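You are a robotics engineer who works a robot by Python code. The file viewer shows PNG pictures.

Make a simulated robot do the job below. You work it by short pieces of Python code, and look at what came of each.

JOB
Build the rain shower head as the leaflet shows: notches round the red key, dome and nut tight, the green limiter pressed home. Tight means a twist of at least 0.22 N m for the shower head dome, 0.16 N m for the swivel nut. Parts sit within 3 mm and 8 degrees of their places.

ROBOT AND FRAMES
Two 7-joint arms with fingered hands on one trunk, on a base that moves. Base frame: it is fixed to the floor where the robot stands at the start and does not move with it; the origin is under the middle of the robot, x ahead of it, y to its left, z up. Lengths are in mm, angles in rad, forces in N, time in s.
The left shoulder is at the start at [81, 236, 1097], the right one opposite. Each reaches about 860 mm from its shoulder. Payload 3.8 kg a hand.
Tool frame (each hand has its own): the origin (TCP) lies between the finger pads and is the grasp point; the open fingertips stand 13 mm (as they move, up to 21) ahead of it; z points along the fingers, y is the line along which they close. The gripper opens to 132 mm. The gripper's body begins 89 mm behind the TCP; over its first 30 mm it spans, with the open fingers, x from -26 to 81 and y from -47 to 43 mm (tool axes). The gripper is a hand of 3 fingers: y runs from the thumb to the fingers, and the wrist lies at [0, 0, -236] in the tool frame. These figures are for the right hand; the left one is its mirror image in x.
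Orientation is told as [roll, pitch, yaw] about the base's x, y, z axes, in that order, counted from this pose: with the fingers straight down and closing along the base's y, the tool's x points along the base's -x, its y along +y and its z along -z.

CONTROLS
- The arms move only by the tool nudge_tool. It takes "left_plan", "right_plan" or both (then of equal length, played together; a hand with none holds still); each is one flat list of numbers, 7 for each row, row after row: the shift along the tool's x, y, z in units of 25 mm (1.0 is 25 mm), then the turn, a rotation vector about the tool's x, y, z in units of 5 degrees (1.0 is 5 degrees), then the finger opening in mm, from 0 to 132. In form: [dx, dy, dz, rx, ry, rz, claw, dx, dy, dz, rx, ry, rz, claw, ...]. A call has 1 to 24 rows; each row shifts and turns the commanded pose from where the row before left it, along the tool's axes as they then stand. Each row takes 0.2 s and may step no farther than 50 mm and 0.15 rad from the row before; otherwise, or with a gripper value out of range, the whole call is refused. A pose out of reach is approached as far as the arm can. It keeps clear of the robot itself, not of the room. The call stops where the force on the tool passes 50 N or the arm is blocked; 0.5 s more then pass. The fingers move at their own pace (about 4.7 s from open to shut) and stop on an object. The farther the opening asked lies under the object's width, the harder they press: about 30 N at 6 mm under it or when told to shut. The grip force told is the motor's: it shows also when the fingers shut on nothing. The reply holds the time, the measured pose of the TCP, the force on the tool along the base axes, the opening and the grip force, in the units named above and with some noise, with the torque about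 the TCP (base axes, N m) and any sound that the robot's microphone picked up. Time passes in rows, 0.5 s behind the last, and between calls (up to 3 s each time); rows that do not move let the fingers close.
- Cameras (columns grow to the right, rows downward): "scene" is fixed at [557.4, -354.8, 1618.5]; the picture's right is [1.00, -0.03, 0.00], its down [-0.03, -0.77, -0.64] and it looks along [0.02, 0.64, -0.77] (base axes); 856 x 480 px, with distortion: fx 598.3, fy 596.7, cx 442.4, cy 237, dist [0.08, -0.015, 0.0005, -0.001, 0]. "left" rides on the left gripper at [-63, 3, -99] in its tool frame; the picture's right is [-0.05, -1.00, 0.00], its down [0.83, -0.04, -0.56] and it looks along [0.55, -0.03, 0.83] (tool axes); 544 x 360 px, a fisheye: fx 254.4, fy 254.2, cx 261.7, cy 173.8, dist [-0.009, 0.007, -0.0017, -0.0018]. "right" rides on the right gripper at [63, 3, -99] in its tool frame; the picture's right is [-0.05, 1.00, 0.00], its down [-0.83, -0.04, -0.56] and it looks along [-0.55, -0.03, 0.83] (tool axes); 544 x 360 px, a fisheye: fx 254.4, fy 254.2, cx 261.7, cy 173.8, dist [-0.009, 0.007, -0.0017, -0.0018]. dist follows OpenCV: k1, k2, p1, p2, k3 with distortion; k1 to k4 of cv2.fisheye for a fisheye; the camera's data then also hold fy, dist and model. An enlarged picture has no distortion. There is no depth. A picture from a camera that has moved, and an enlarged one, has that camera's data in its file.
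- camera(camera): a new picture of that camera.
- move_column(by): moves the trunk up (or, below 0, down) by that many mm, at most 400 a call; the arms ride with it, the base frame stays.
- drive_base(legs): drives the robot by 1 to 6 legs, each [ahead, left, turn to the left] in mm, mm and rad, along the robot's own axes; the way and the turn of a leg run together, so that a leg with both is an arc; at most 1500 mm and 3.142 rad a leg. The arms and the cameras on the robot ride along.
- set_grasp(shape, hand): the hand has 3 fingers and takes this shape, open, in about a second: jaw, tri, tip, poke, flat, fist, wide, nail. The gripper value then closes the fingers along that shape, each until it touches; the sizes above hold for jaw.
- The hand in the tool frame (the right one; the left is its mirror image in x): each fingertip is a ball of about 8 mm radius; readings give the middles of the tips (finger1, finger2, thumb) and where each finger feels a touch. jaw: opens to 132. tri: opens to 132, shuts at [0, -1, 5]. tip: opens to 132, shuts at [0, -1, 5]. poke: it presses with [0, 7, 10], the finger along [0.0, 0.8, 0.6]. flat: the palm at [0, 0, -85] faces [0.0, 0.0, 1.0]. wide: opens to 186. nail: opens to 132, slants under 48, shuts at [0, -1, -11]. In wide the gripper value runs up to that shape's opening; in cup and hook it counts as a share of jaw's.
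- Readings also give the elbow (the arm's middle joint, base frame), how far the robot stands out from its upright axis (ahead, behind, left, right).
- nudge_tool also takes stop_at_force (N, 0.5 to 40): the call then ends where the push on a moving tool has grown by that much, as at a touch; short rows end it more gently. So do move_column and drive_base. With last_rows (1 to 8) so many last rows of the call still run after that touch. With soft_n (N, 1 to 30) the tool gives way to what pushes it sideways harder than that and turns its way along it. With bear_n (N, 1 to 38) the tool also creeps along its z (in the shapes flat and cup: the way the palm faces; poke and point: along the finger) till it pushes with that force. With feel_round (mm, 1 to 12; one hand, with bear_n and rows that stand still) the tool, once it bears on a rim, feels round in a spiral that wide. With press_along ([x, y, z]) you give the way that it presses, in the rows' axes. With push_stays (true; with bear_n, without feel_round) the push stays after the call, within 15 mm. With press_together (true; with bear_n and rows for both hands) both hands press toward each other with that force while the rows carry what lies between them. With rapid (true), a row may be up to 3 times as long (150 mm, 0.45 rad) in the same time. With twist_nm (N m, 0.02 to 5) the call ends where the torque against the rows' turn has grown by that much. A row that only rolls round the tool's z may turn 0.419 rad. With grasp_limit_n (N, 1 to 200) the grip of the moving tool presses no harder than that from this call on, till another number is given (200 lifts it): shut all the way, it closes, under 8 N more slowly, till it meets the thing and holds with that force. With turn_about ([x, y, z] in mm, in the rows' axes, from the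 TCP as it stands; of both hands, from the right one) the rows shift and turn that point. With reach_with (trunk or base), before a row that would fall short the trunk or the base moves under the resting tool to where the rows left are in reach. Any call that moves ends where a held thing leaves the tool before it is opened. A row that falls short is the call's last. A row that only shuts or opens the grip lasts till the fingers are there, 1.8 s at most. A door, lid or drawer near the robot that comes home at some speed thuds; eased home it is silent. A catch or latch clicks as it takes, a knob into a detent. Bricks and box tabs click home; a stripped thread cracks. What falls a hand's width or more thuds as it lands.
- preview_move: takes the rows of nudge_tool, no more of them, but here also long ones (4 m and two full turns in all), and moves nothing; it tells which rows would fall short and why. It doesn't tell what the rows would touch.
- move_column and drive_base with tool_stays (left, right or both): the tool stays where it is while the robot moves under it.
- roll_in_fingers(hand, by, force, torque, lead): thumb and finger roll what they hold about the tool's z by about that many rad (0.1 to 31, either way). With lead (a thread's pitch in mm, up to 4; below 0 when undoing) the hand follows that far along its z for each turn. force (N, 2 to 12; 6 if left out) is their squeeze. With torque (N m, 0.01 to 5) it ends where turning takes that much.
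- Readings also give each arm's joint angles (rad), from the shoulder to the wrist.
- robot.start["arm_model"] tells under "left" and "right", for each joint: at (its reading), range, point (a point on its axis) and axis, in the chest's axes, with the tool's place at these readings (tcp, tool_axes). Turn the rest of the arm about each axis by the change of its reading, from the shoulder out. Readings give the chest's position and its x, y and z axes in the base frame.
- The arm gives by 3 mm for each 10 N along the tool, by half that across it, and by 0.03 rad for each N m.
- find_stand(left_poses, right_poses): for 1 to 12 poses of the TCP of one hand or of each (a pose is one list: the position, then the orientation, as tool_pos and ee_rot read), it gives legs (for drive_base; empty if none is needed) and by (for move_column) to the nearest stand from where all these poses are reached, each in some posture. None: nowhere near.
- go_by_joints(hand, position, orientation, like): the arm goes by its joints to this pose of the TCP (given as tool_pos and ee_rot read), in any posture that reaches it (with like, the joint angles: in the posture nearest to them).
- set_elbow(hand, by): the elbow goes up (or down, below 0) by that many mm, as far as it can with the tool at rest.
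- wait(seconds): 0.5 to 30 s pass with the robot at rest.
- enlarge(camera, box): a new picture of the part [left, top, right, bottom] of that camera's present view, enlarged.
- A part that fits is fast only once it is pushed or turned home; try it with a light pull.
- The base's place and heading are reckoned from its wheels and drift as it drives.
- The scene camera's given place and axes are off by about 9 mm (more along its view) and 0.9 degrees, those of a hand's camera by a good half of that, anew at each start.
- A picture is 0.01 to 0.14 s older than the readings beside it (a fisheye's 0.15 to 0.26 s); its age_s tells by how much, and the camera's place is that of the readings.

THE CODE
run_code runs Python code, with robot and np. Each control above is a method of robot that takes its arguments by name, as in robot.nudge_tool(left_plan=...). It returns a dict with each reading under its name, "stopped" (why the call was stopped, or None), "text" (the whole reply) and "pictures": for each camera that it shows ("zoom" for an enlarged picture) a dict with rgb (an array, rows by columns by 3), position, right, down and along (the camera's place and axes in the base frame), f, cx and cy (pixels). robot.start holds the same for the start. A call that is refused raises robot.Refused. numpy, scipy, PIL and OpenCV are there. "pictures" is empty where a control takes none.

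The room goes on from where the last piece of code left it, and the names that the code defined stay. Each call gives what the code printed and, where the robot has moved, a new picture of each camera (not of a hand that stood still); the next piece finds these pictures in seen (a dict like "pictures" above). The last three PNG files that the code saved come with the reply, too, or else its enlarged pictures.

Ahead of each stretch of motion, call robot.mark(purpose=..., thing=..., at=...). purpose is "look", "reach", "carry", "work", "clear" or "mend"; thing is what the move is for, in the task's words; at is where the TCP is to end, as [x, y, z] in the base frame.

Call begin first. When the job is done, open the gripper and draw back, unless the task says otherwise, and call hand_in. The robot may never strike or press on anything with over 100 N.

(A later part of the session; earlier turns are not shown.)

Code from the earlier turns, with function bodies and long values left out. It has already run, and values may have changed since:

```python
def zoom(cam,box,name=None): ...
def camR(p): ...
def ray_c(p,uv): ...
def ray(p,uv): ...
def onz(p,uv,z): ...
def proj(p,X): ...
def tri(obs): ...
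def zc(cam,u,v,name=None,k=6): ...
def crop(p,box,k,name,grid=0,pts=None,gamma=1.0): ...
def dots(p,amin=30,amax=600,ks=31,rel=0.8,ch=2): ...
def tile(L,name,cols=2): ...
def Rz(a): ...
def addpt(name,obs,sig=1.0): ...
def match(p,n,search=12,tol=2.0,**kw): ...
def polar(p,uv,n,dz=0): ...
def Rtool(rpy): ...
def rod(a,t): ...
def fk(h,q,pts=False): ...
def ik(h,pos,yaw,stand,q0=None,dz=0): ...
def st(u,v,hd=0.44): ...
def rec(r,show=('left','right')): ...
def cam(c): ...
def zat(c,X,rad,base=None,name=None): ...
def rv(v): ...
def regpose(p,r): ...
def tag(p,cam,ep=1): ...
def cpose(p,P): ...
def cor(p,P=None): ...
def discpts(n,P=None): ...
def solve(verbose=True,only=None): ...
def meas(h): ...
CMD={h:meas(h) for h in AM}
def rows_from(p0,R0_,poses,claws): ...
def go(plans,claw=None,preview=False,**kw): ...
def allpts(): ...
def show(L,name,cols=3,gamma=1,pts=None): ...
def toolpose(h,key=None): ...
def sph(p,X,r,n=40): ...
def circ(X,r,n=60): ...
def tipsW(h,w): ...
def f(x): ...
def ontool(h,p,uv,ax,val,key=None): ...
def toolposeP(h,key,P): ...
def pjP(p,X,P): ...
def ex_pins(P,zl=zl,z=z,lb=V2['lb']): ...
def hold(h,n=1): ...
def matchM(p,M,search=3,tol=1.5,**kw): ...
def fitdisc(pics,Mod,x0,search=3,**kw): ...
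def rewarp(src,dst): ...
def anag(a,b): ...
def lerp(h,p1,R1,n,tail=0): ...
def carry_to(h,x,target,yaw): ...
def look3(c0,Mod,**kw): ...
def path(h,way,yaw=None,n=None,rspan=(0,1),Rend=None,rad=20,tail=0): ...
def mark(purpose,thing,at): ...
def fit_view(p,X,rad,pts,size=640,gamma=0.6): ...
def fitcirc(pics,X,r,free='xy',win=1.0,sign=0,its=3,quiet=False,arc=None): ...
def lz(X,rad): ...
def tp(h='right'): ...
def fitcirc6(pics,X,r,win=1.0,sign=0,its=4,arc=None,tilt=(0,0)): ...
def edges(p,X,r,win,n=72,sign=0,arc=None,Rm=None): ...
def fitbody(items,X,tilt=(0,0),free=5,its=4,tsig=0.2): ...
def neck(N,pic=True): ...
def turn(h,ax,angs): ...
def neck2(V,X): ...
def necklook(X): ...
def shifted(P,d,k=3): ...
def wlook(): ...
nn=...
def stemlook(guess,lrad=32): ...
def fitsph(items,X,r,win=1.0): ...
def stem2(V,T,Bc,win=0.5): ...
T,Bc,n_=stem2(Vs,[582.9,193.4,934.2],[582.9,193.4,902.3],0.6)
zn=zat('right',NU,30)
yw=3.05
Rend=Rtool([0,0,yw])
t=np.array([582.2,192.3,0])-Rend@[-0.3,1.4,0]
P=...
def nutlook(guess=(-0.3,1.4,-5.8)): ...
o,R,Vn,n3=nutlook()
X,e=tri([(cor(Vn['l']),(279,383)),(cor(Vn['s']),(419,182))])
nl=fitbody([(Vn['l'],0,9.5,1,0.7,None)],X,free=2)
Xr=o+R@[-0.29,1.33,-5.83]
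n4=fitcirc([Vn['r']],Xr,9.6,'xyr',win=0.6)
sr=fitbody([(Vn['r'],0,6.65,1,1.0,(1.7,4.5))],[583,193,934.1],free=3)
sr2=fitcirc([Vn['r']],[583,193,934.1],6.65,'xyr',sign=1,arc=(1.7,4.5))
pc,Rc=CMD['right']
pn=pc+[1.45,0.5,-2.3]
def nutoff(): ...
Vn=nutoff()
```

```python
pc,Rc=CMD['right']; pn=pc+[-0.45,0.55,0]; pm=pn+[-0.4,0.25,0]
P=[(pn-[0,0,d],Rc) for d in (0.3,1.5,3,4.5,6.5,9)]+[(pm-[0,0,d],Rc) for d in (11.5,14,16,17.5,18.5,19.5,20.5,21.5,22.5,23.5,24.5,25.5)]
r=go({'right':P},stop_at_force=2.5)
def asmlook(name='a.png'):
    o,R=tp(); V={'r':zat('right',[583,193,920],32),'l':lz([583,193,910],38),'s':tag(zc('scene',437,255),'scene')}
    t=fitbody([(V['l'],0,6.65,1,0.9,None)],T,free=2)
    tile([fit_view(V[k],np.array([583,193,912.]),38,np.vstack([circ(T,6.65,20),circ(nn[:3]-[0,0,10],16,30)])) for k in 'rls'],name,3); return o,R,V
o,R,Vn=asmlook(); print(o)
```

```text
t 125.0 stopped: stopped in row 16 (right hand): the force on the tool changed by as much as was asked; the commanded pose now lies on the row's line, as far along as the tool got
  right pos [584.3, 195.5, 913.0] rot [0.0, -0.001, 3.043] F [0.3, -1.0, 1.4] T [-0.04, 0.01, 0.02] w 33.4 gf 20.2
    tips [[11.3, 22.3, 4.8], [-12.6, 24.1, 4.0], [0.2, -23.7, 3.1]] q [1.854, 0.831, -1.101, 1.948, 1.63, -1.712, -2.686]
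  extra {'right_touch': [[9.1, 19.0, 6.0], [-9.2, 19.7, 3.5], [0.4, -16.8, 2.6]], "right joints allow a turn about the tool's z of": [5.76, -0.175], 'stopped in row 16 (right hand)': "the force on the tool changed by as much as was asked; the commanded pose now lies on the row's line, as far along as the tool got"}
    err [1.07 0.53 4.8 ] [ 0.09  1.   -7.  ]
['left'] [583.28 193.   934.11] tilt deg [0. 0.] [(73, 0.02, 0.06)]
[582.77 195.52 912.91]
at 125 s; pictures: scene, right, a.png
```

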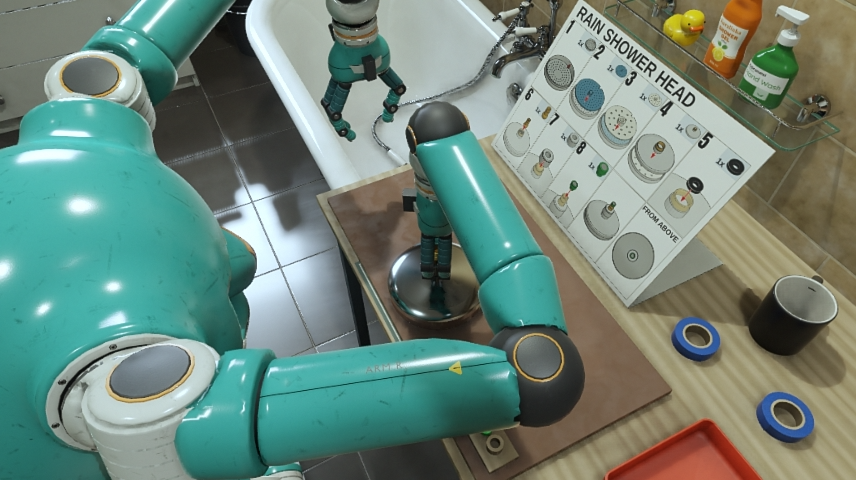

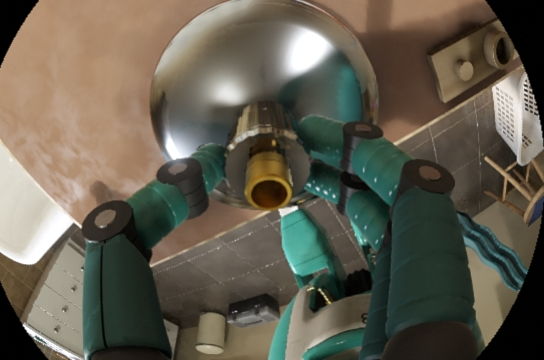

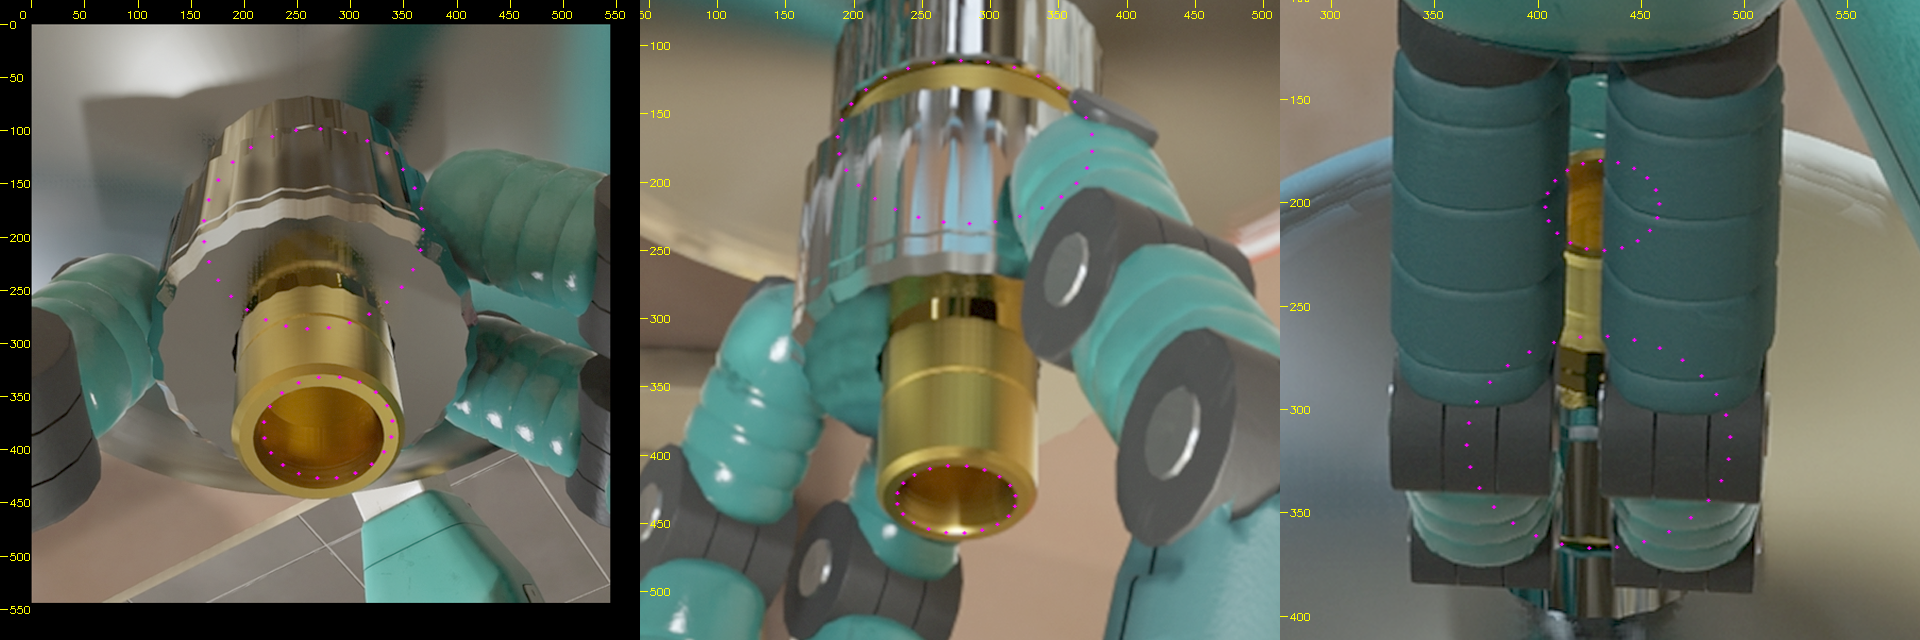

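```python
CMD['right']=(np.array([pm[0],pm[1],912.6]),Rc); AXN=np.array([-0.3,1.35,0])
mark('work','swivel nut',CMD['right'][0]-[0,0,4])
P=shifted(turn('right',AXN,-np.cumsum([0,0.07]+[0.14]*19)),[-0.2,-0.2,0])
r=go({'right':P},bear_n=5,twist_nm=0.18)
o,R,Vn=asmlook(); print(o)
```

```text
t 129.8 stopped: None
  right pos [582.1, 192.6, 913.5] rot [0.001, 0.0, 0.32] F [0.7, -0.8, 2.5] T [-0.01, 0.0, 0.03] w 33.3 gf 20.0
    tips [[11.3, 22.3, 4.8], [-12.6, 24.1, 4.0], [0.2, -23.7, 3.1]] q [1.847, 0.84, -1.098, 1.965, 1.628, -1.71, 0.044]
  extra {'right_touch': [[9.5, 19.3, 5.4], [-8.8, 19.0, 3.8], [0.2, -18.5, 2.9]], "right joints allow a turn about the tool's z of": [2.967, -2.967]}
    err [-0.64  0.53  0.9 ] [0.95 0.31 0.  ]
['left'] [583.38 193.27 934.11] tilt deg [0. 0.] [(69, -0.03, 0.07)]
[581.97 192.28 912.69]
at 130 s; pictures: scene, right, a.png
```

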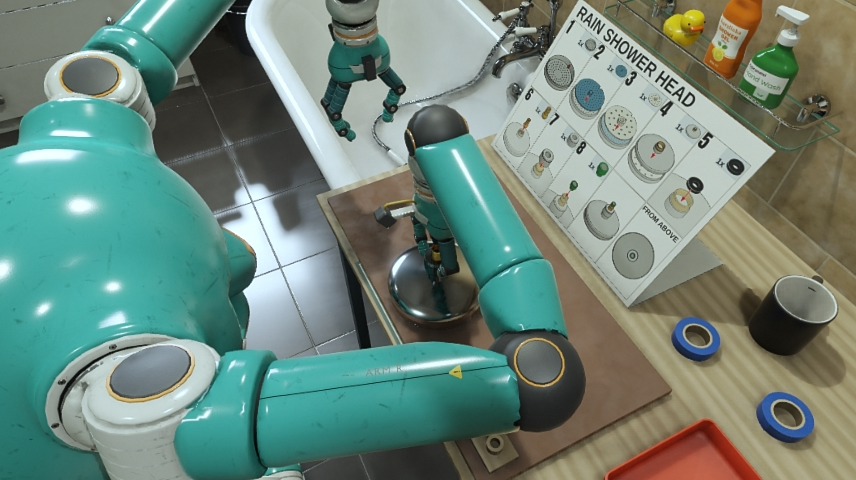

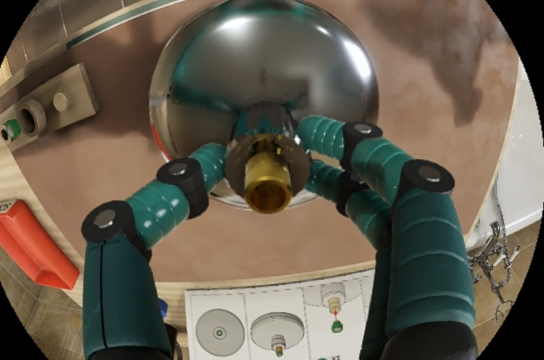

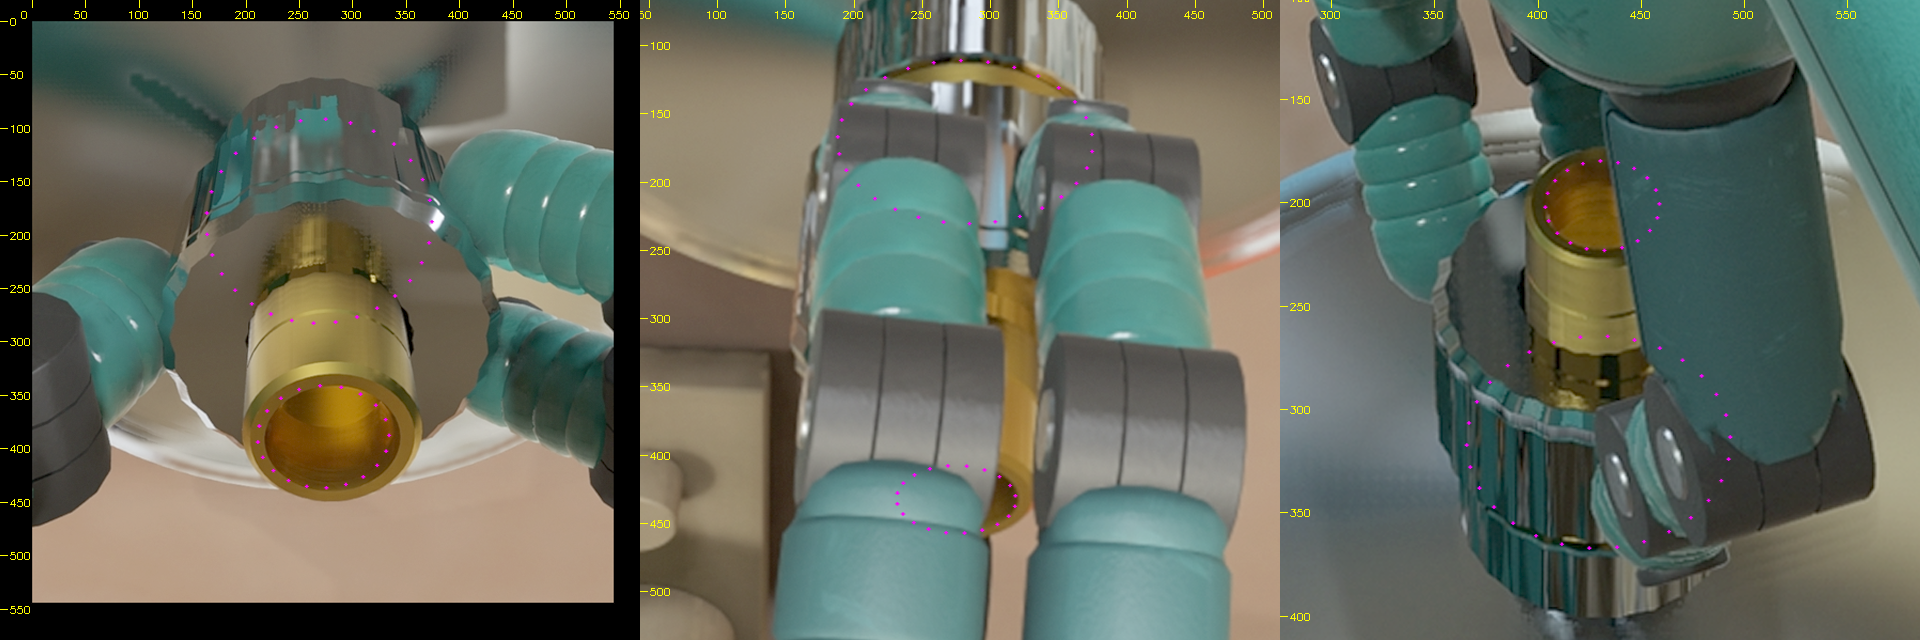

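```python
P=turn('right',AXN,-np.cumsum([0.08]+[0.14]*19+[0.05]))
r=go({'right':P},bear_n=5,twist_nm=0.17)
o,R,Vn=asmlook(); print(o)
```

```text
t 134.4 stopped: None
  right pos [580.1, 195.6, 911.2] rot [-0.002, 0.001, -2.473] F [0.2, -0.5, 4.9] T [-0.05, -0.04, 0.03] w 33.3 gf 20.1
    tips [[12.2, 22.9, 3.2], [-12.6, 24.1, 4.0], [0.2, -23.7, 3.1]] q [1.85, 0.829, -1.103, 1.955, 1.625, -1.709, 2.836]
  extra {'right_touch': [[9.3, 18.9, 4.6], [-8.8, 20.7, 3.9], [-0.7, -18.6, 3.0]], "right joints allow a turn about the tool's z of": [0.175, -5.76]}
    err [-1.9   0.91 -1.4 ] [ 2.19  0.46 -3.  ]
['left'] [582.81 194.24 934.11] tilt deg [0. 0.] [(70, 0.03, 0.23)]
[580.59 194.58 911.27]
at 134 s; pictures: scene, right, a.png
```

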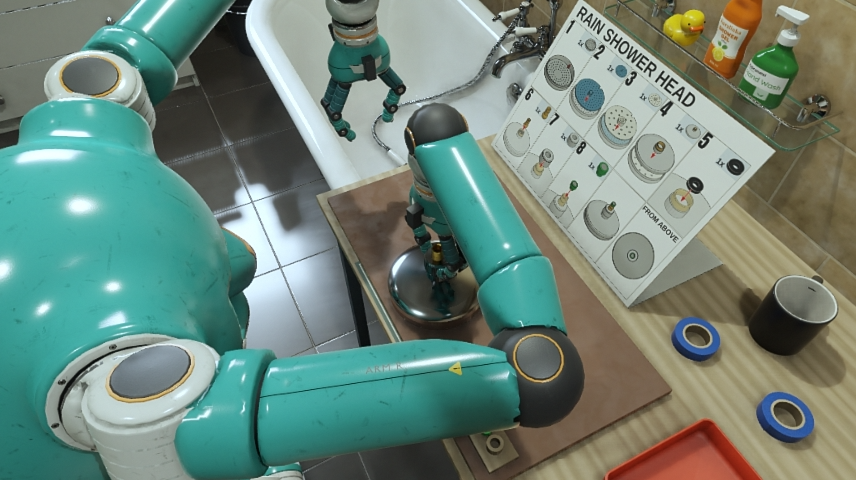

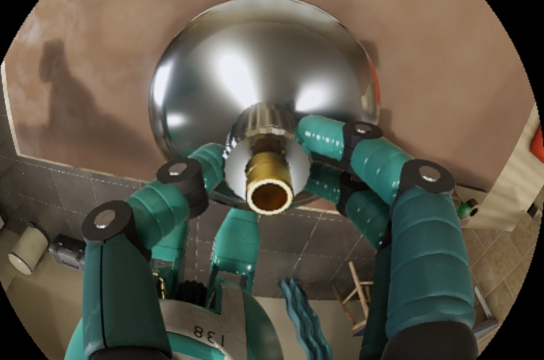

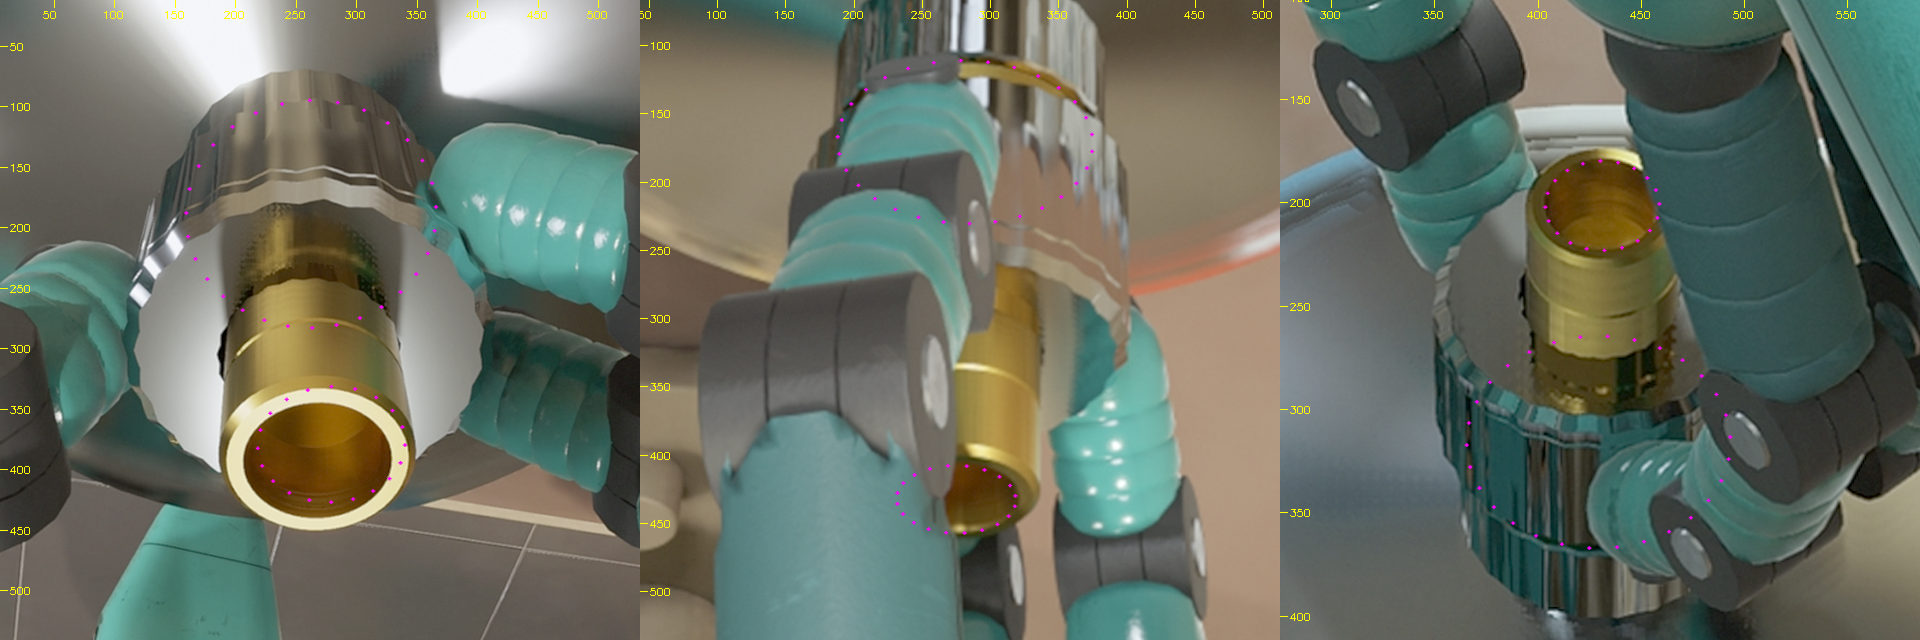

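```python
pc,Rc=CMD['right']; CMD['right']=(np.array([pc[0],pc[1],909.3]),Rc); pc=CMD['right'][0]
c=pc+Rc@AXN+[0,0,1.2]; y0=3.05-2.73-2.79
P=[(pc+[0,0,1.2],Rc),(pc+[0,0,1.2],Rc),(c,Rc)]
angs=np.cumsum([0.18]+[0.4]*13+[0.14])
P+=[(c,Rz(a)@Rc) for a in angs]; Re=P[-1][1]
P+=[(c-Re@AXN,Re)]
r=go({'right':P},{'right':49})
o,R=tp(); zq=zat('right',[583,193,925],30); sr=fitcirc([zq],[582.6,193.9,934.6],6.69,'xyz',sign=1); print(o,'stem in tool',R.T@(sr[:3]-o))
show([zq],'a.png',1,pts=circ(sr[:3],6.69))
```

```text
t 138.4 stopped: None
  right pos [582.1, 196.3, 911.2] rot [0.004, 0.001, 3.049] F [-0.3, -0.1, 0.4] T [-0.01, 0.02, -0.04] w 47.8 gf 0.0
    tips [[12.4, 32.4, 4.3], [-11.8, 31.9, 6.5], [0.4, -33.0, 5.3]] q [1.843, 0.822, -1.093, 1.948, 1.62, -1.723, -2.688]
  extra {"right joints allow a turn about the tool's z of": [5.76, -0.175]}
    err [-0.93  1.53  0.7 ] [-4.08 -0.63 -1.  ]
['right'] [583.65 194.54 936.01   6.69] n 72 med 0.005
[582.39 195.06 910.9 ] stem in tool [  1.31   0.46 -25.1 ]
at 138 s; pictures: scene, right, a.png
```

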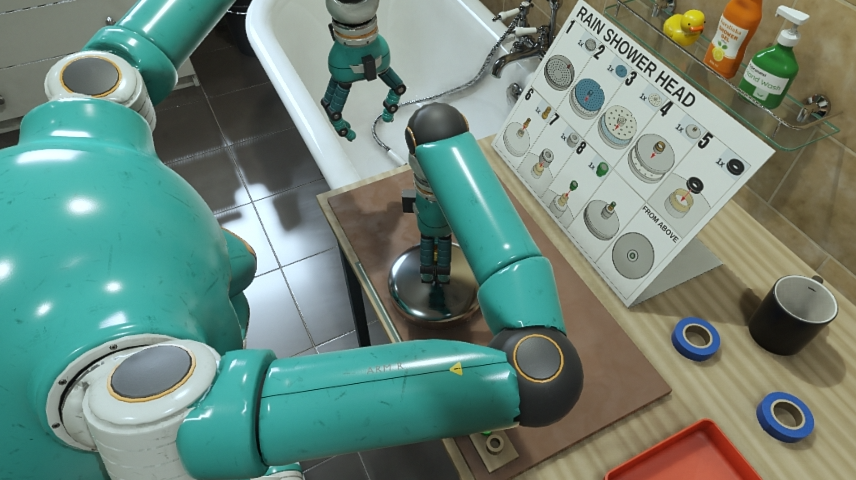

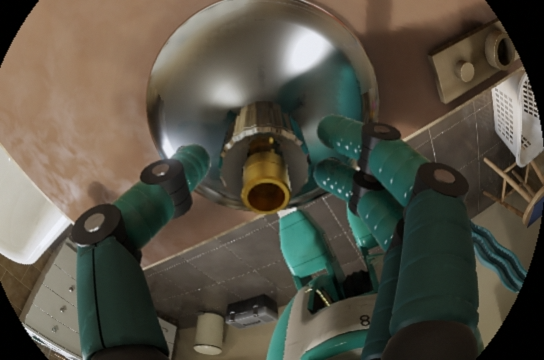

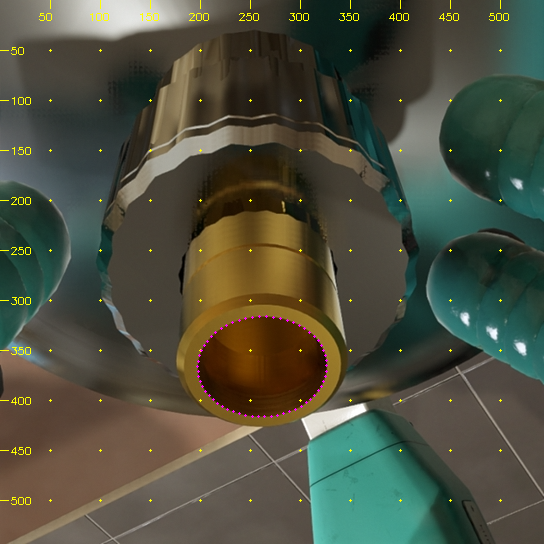

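```python
pc,Rc=CMD['right']; pn=pc+Rc@[0.8,-0.9,0]
r=go({'right':[(pn,Rc)]*3},{'right':[49,0,0]})
P=turn('right',AXN,-np.cumsum([0,0.06]+[0.11]*22))
r=go({'right':P},bear_n=6,twist_nm=0.18)
o,R,Vn=asmlook(); print(o)
```

```text
t 139.9 stopped: None
  right pos [582.3, 195.8, 911.0] rot [0.004, 0.001, 3.047] F [-1.0, -0.8, -0.7] T [-0.03, 0.02, -0.02] w 30.0 gf 14.2
    tips [[11.9, 23.5, 5.2], [-11.8, 24.9, 6.0], [0.0, -22.7, 3.6]] q [1.843, 0.822, -1.093, 1.946, 1.62, -1.723, -2.688]
  extra {'left_mean force': [-0.01, -0.26, -0.35], 'right_mean force': [-0.32, 0.09, 0.05], 'right_touch': [[8.5, 18.6, 5.2], [-8.3, 20.5, 5.7], [0.3, -16.7, 4.5]], "right joints allow a turn about the tool's z of": [5.76, -0.175]}
    err [-1.61  0.21  0.5 ] [-4.08 -0.62 -3.  ]
t 145.2 stopped: None
  right pos [583.5, 194.2, 907.8] rot [0.002, 0.0, 0.576] F [-3.0, -4.1, 4.2] T [0.05, 0.02, 0.05] w 30.5 gf 20.2
    tips [[11.9, 23.5, 5.2], [-11.9, 25.3, 5.2], [0.0, -22.7, 3.6]] q [1.824, 0.826, -1.077, 1.955, 1.609, -1.728, -0.22]
  extra {'right_touch': [[9.2, 18.7, 4.7], [-8.7, 19.6, 4.4], [0.0, -16.3, 4.3]], "right joints allow a turn about the tool's z of": [3.142, -2.793]}
    err [-0.46  1.23 -2.7 ] [1.68 1.08 6.  ]
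['left'] [583.2  193.05 934.11] tilt deg [0. 0.] [(44, 0.05, 0.34)]
[582.91 193.87 907.55]
at 145 s; pictures: scene, right, a.png
```

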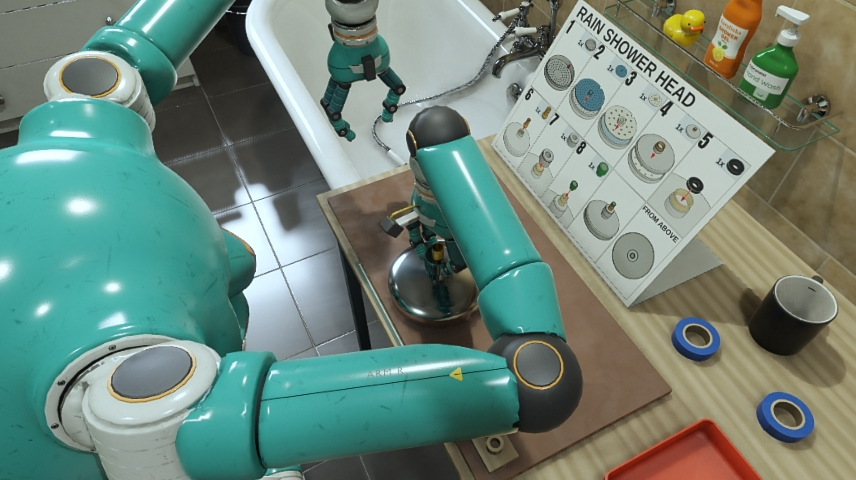

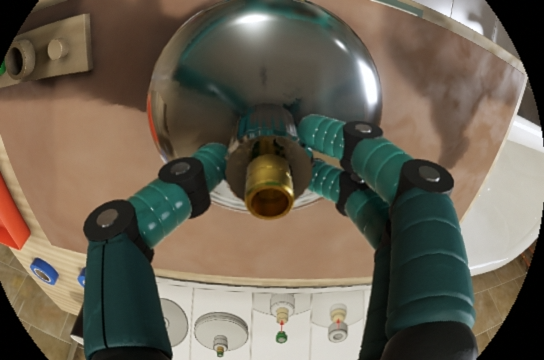

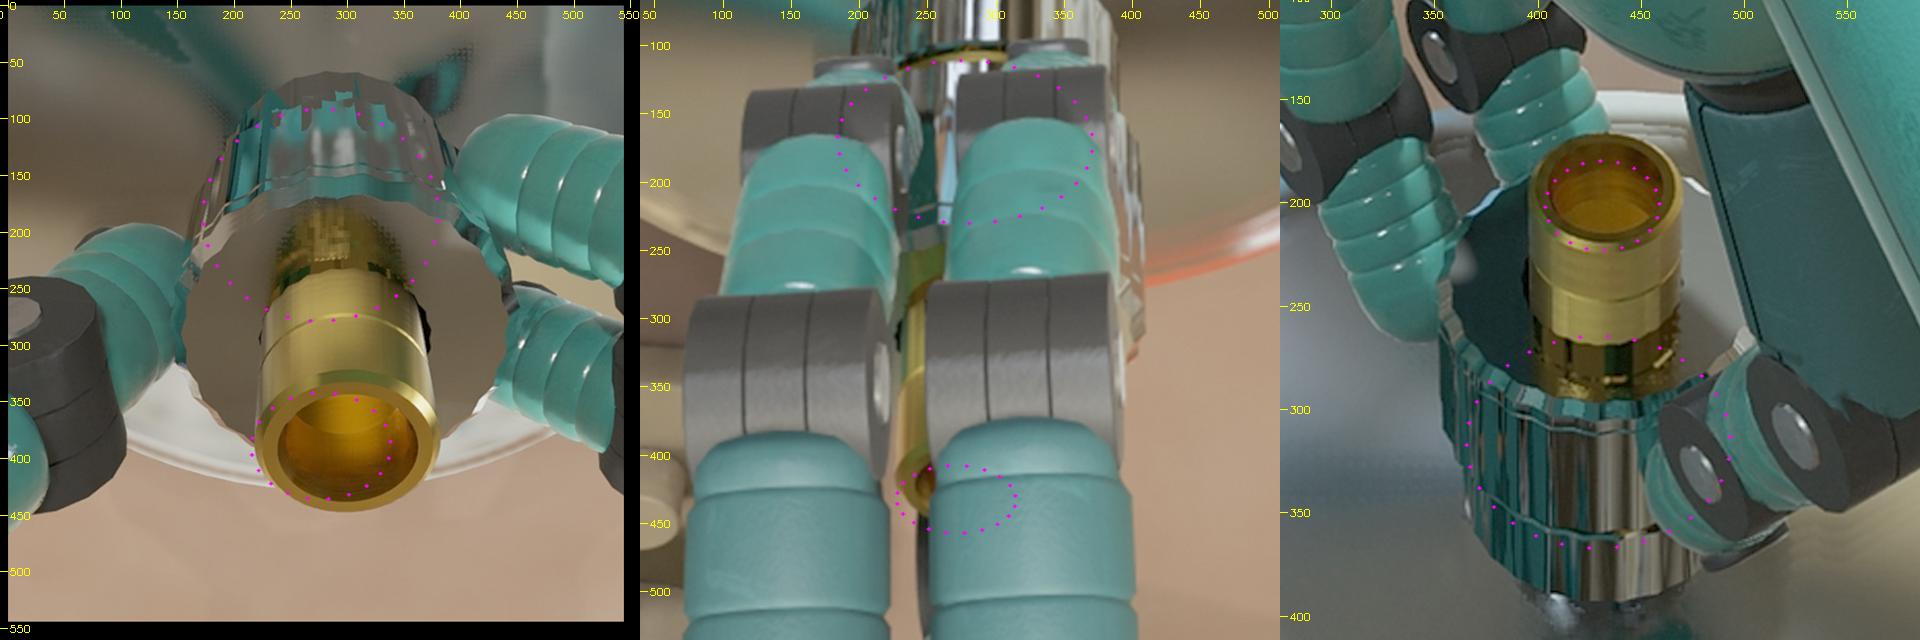

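```python
P=shifted(turn('right',AXN,-np.cumsum([0.05]+[0.10]*23)),[-0.6,-0.8,0])
r=go({'right':P},bear_n=6,twist_nm=0.16)
o,R,Vn=asmlook(); print(o)
```

```text
t 150.4 stopped: None
  right pos [581.7, 196.7, 908.0] rot [0.002, 0.004, -1.777] F [-1.3, 3.9, 6.7] T [0.04, -0.05, 0.02] w 30.5 gf 20.2
    tips [[12.6, 22.9, 5.1], [-11.9, 24.1, 4.5], [0.0, -22.7, 3.6]] q [1.817, 0.813, -1.068, 1.955, 1.597, -1.735, 2.142]
  extra {'right_touch': [[8.9, 19.6, 5.3], [-9.4, 20.1, 4.2], [-0.8, -16.1, 3.7]], "right joints allow a turn about the tool's z of": [0.873, -5.061]}
    err [ 0.07  2.65 -2.5 ] [ 3.5  -2.78  3.  ]
['left'] [584.57 193.6  934.11] tilt deg [0. 0.] [(59, 0.16, 0.21)]
[581.55 196.41 907.66]
at 150 s; pictures: scene, right, a.png
```

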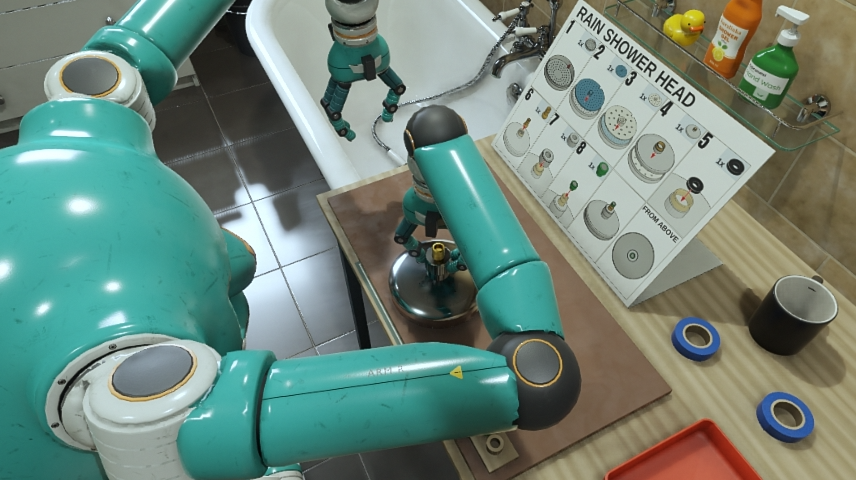

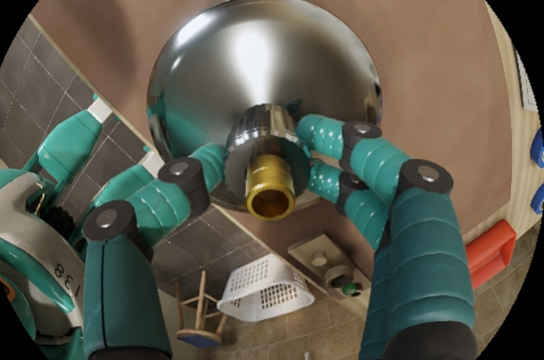

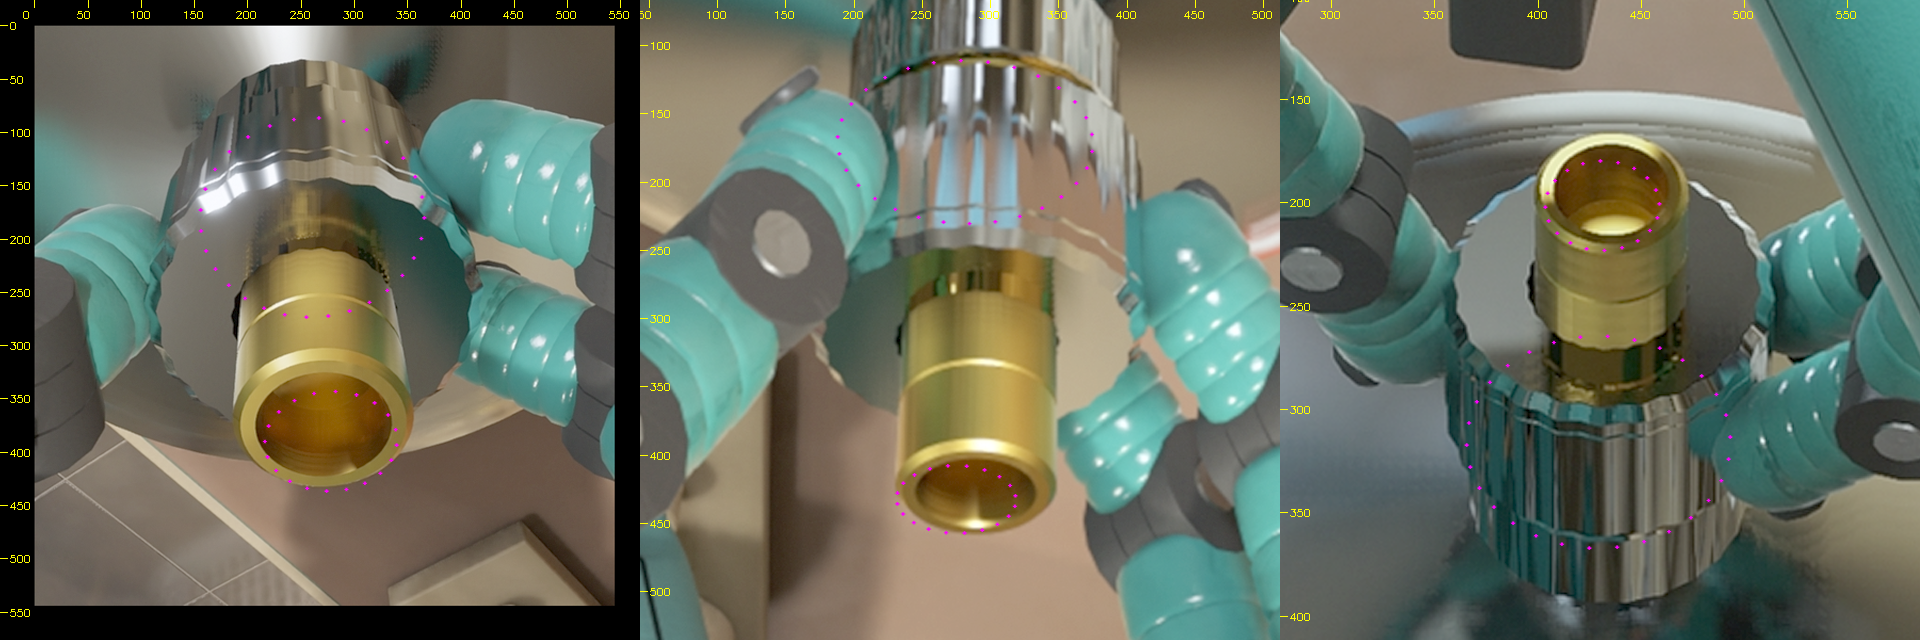

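```python
AXN=np.array([0,2.2,0])
P=shifted(turn('right',AXN,-np.cumsum([0.05]+[0.10]*7)),[-0.2,0.6,0])
r=go({'right':P},bear_n=6,twist_nm=0.18)
T=np.array([584.4,195.3,933.9])
def stemtop(V):
    return fitbody([(V['l'],0,6.65,1,0.9,None),(V['s'],0,6.65,1,0.9,None)],T,free=3)[:3]
o,R,Vn=asmlook(); print(o, stemtop(Vn))
```

```text
t 152.4 stopped: None
  right pos [581.6, 199.1, 907.9] rot [0.001, 0.007, -2.526] F [1.5, 1.7, 5.2] T [0.0, -0.03, -0.01] w 30.5 gf 19.9
    tips [[12.6, 22.9, 5.1], [-11.9, 24.1, 4.5], [0.0, -22.7, 3.6]] q [1.817, 0.806, -1.066, 1.948, 1.592, -1.742, 2.89]
  extra {'right_touch': [[9.7, 18.3, 5.5], [-9.6, 20.1, 5.3], [0.0, -17.1, 3.6]], "right joints allow a turn about the tool's z of": [0.0, -5.76]}
    err [-0.71  3.11 -2.6 ] [ 3.21 -6.3   4.  ]
['left'] [584.5  195.22 933.9 ] tilt deg [0. 0.] [(73, -0.01, 0.32)]
['left', 'scene'] [584.29 195.58 933.7 ] tilt deg [0. 0.] [(65, 0.07, 0.25), (63, -0.01, 0.1)]
[582.02 198.91 907.74] [584.29 195.58 933.7 ]
at 152 s; pictures: scene, right, a.png
```

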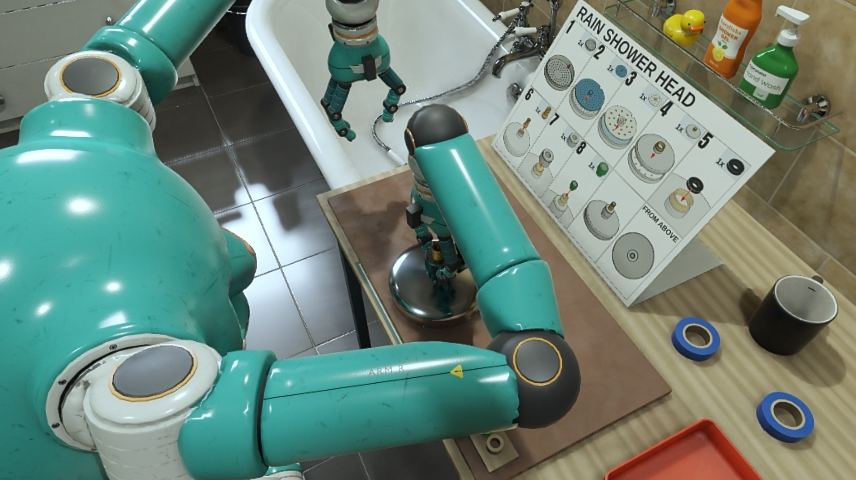

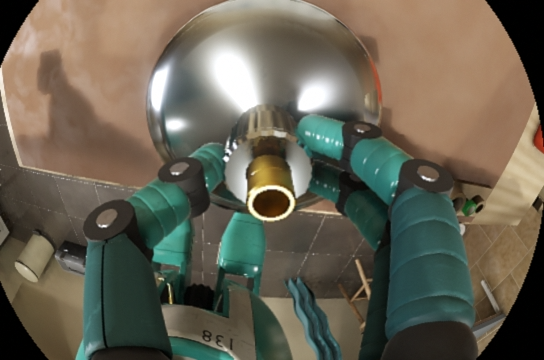

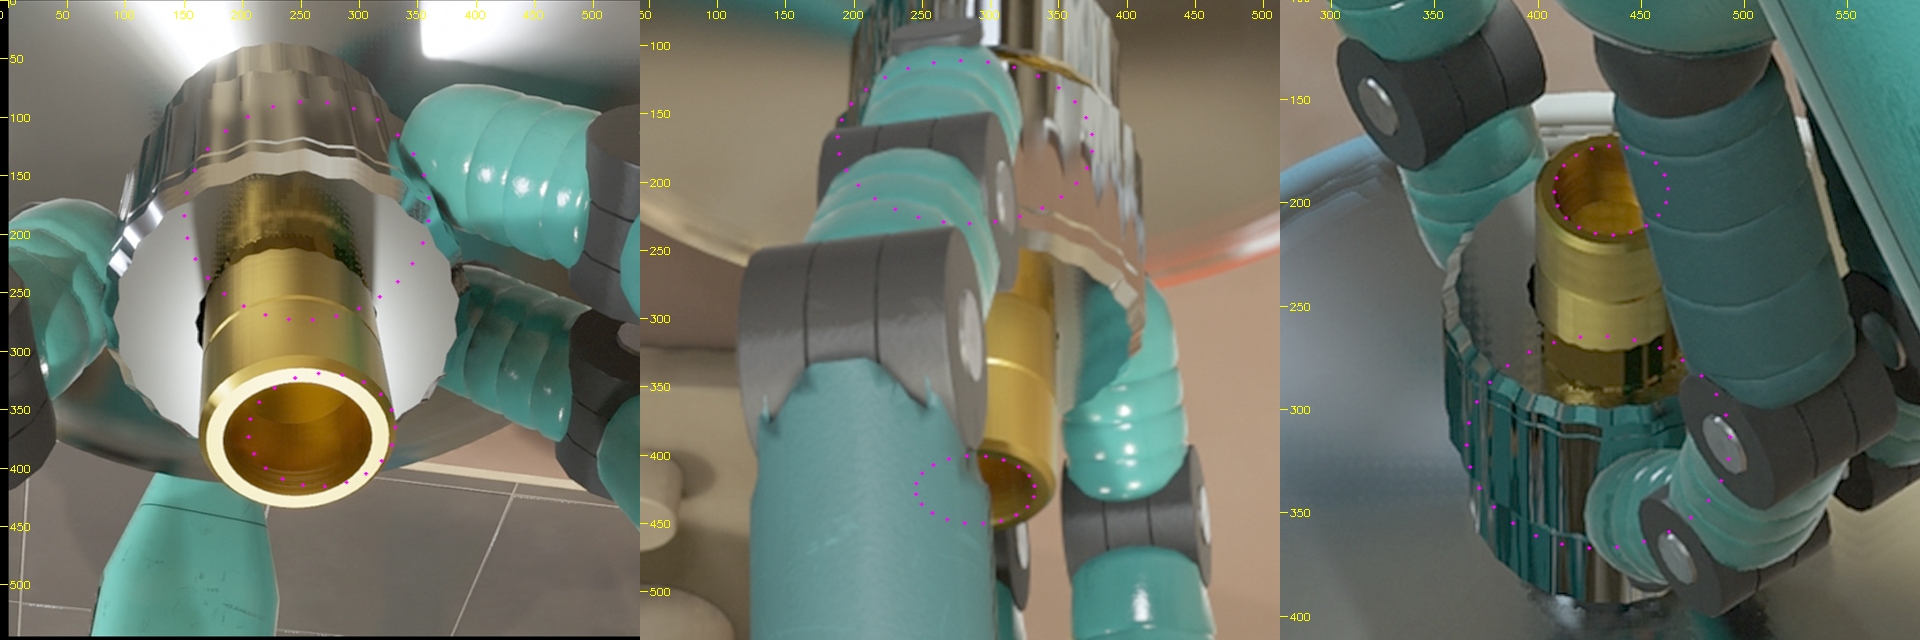

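```python
pc,Rc=CMD['right']; CMD['right']=(np.array([pc[0]-0.5,pc[1]+2.3,905.5]),Rc); pc=CMD['right'][0]
c=pc+Rc@AXN+[0.2,0.3,2.8]
P=[(pc+[0,0,1.8],Rc),(pc+[0,0,2.2],Rc),(c,Rc)]
angs=np.cumsum([0.2]+[0.4]*9+[0.2])
P+=[(c,Rz(a)@Rc) for a in angs]; Re=P[-1][1]
P+=[(c-Re@AXN,Re)]
r=go({'right':P},{'right':49})
o,R=tp(); zq=zat('right',[584,195,925],30); sr=fitcirc([zq],[584,195.8,935],6.66,'xyz',sign=1); st_=R.T@(sr[:3]-o); print(o,'stem in tool',st_)
show([zq],'a.png',1,pts=circ(sr[:3],6.69))
```

```text
t 155.6 stopped: None
  right pos [585.0, 195.3, 906.8] rot [-0.001, 0.005, 1.473] F [0.4, 1.3, -0.1] T [-0.05, -0.04, 0.03] w 48.9 gf 0.0
    tips [[12.3, 32.3, 5.3], [-12.1, 31.7, 5.1], [0.6, -33.8, 3.9]] q [1.831, 0.822, -1.086, 1.943, 1.607, -1.728, -1.122]
  extra {"right joints allow a turn about the tool's z of": [4.014, -1.745]}
    err [-0.47 -1.27 -1.5 ] [-5.07 -0.5   3.  ]
['right'] [584.17 188.84 941.72   6.66] n 46 med 0.093
[585.03 194.84 907.12] stem in tool [  6.16   0.2  -34.58]
at 156 s; pictures: scene, right, a.png
```

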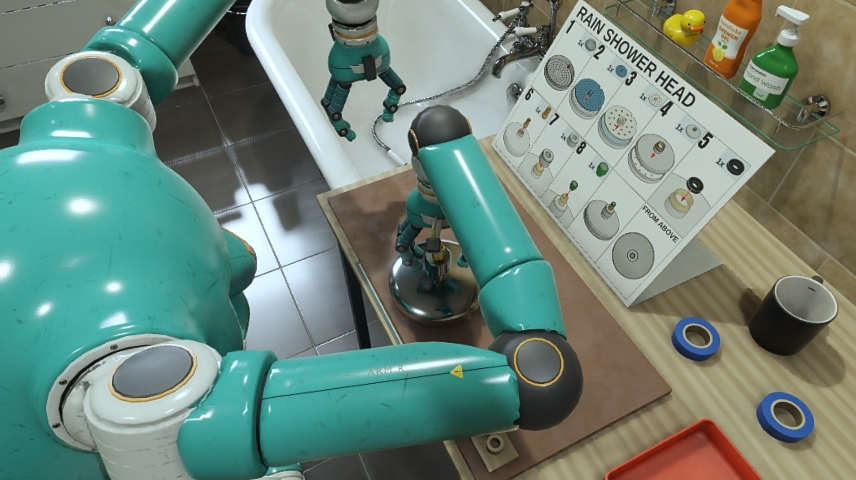

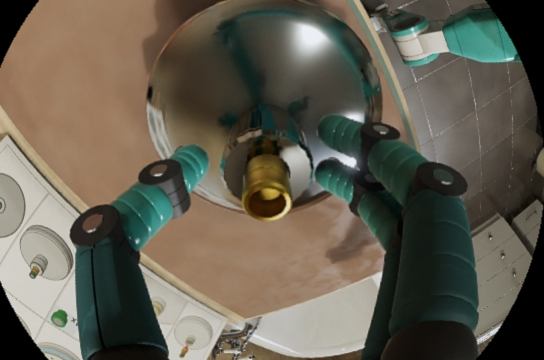

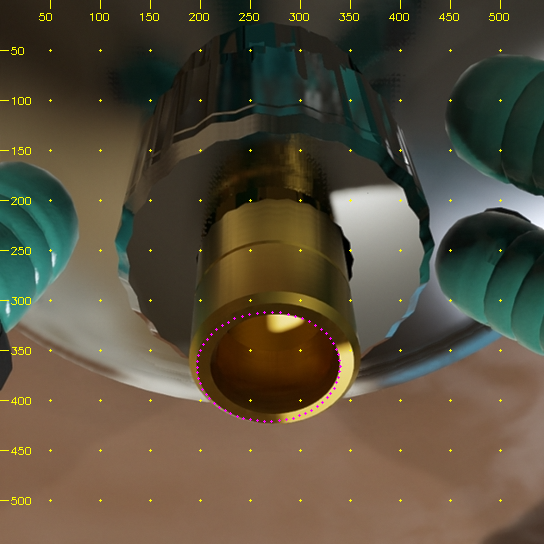

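```python
st_=ontool('right',zq,(275,364),2,-27.8); print(st_)
d=np.clip(st_[:2]-[0.3,2.2],-1.5,1.5)
pc,Rc=CMD['right']; pn=pc+Rc@[d[0],d[1],0]+[0,0,1]
r=go({'right':[(pn,Rc)]*3},{'right':[49,0,0]})
P=turn('right',AXN,-np.cumsum([0,0.05]+[0.09]*22))
r=go({'right':P},bear_n=7,twist_nm=0.18)
o,R,Vn=asmlook(); print(o)
```

```text
[  0.87   0.74 -27.8 ]
t 157.3 stopped: None
  right pos [585.8, 193.8, 909.0] rot [0.0, 0.002, 1.469] F [-1.4, -0.9, 0.4] T [0.02, 0.01, 0.01] w 31.2 gf 13.7
    tips [[12.0, 25.2, 6.0], [-12.2, 26.0, 4.7], [-0.1, -22.2, 4.0]] q [1.831, 0.826, -1.084, 1.944, 1.609, -1.728, -1.121]
  extra {'left_mean force': [-0.1, 0.31, -0.06], 'right_mean force': [-1.35, -0.18, 0.26], 'right_touch': [[8.9, 20.1, 5.6], [-10.6, 21.1, 4.8], [0.5, -15.9, 4.8]], "right joints allow a turn about the tool's z of": [4.014, -1.745]}
    err [-1.06 -2.06 -0.3 ] [-1.99  0.2  -1.  ]
t 162.5 stopped: None
  right pos [581.5, 194.6, 907.5] rot [0.002, 0.004, -0.558] F [-4.3, 2.1, 5.2] T [0.03, -0.01, 0.0] w 32.2 gf 19.7
    tips [[12.4, 24.3, 4.0], [-12.2, 26.0, 4.7], [-0.1, -22.2, 4.0]] q [1.812, 0.824, -1.066, 1.958, 1.602, -1.731, 0.916]
  extra {'right_touch': [[9.0, 20.3, 4.2], [-9.9, 20.6, 5.0], [-0.3, -15.3, 4.2]], "right joints allow a turn about the tool's z of": [2.094, -3.84]}
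    err [-2.    0.38 -1.8 ] [3.82 2.33 2.  ]
['left'] [584.17 195.33 933.9 ] tilt deg [0. 0.] [(65, 0.01, 0.34)]
[581.93 193.75 906.55]
at 162 s; pictures: scene, right, a.png
```

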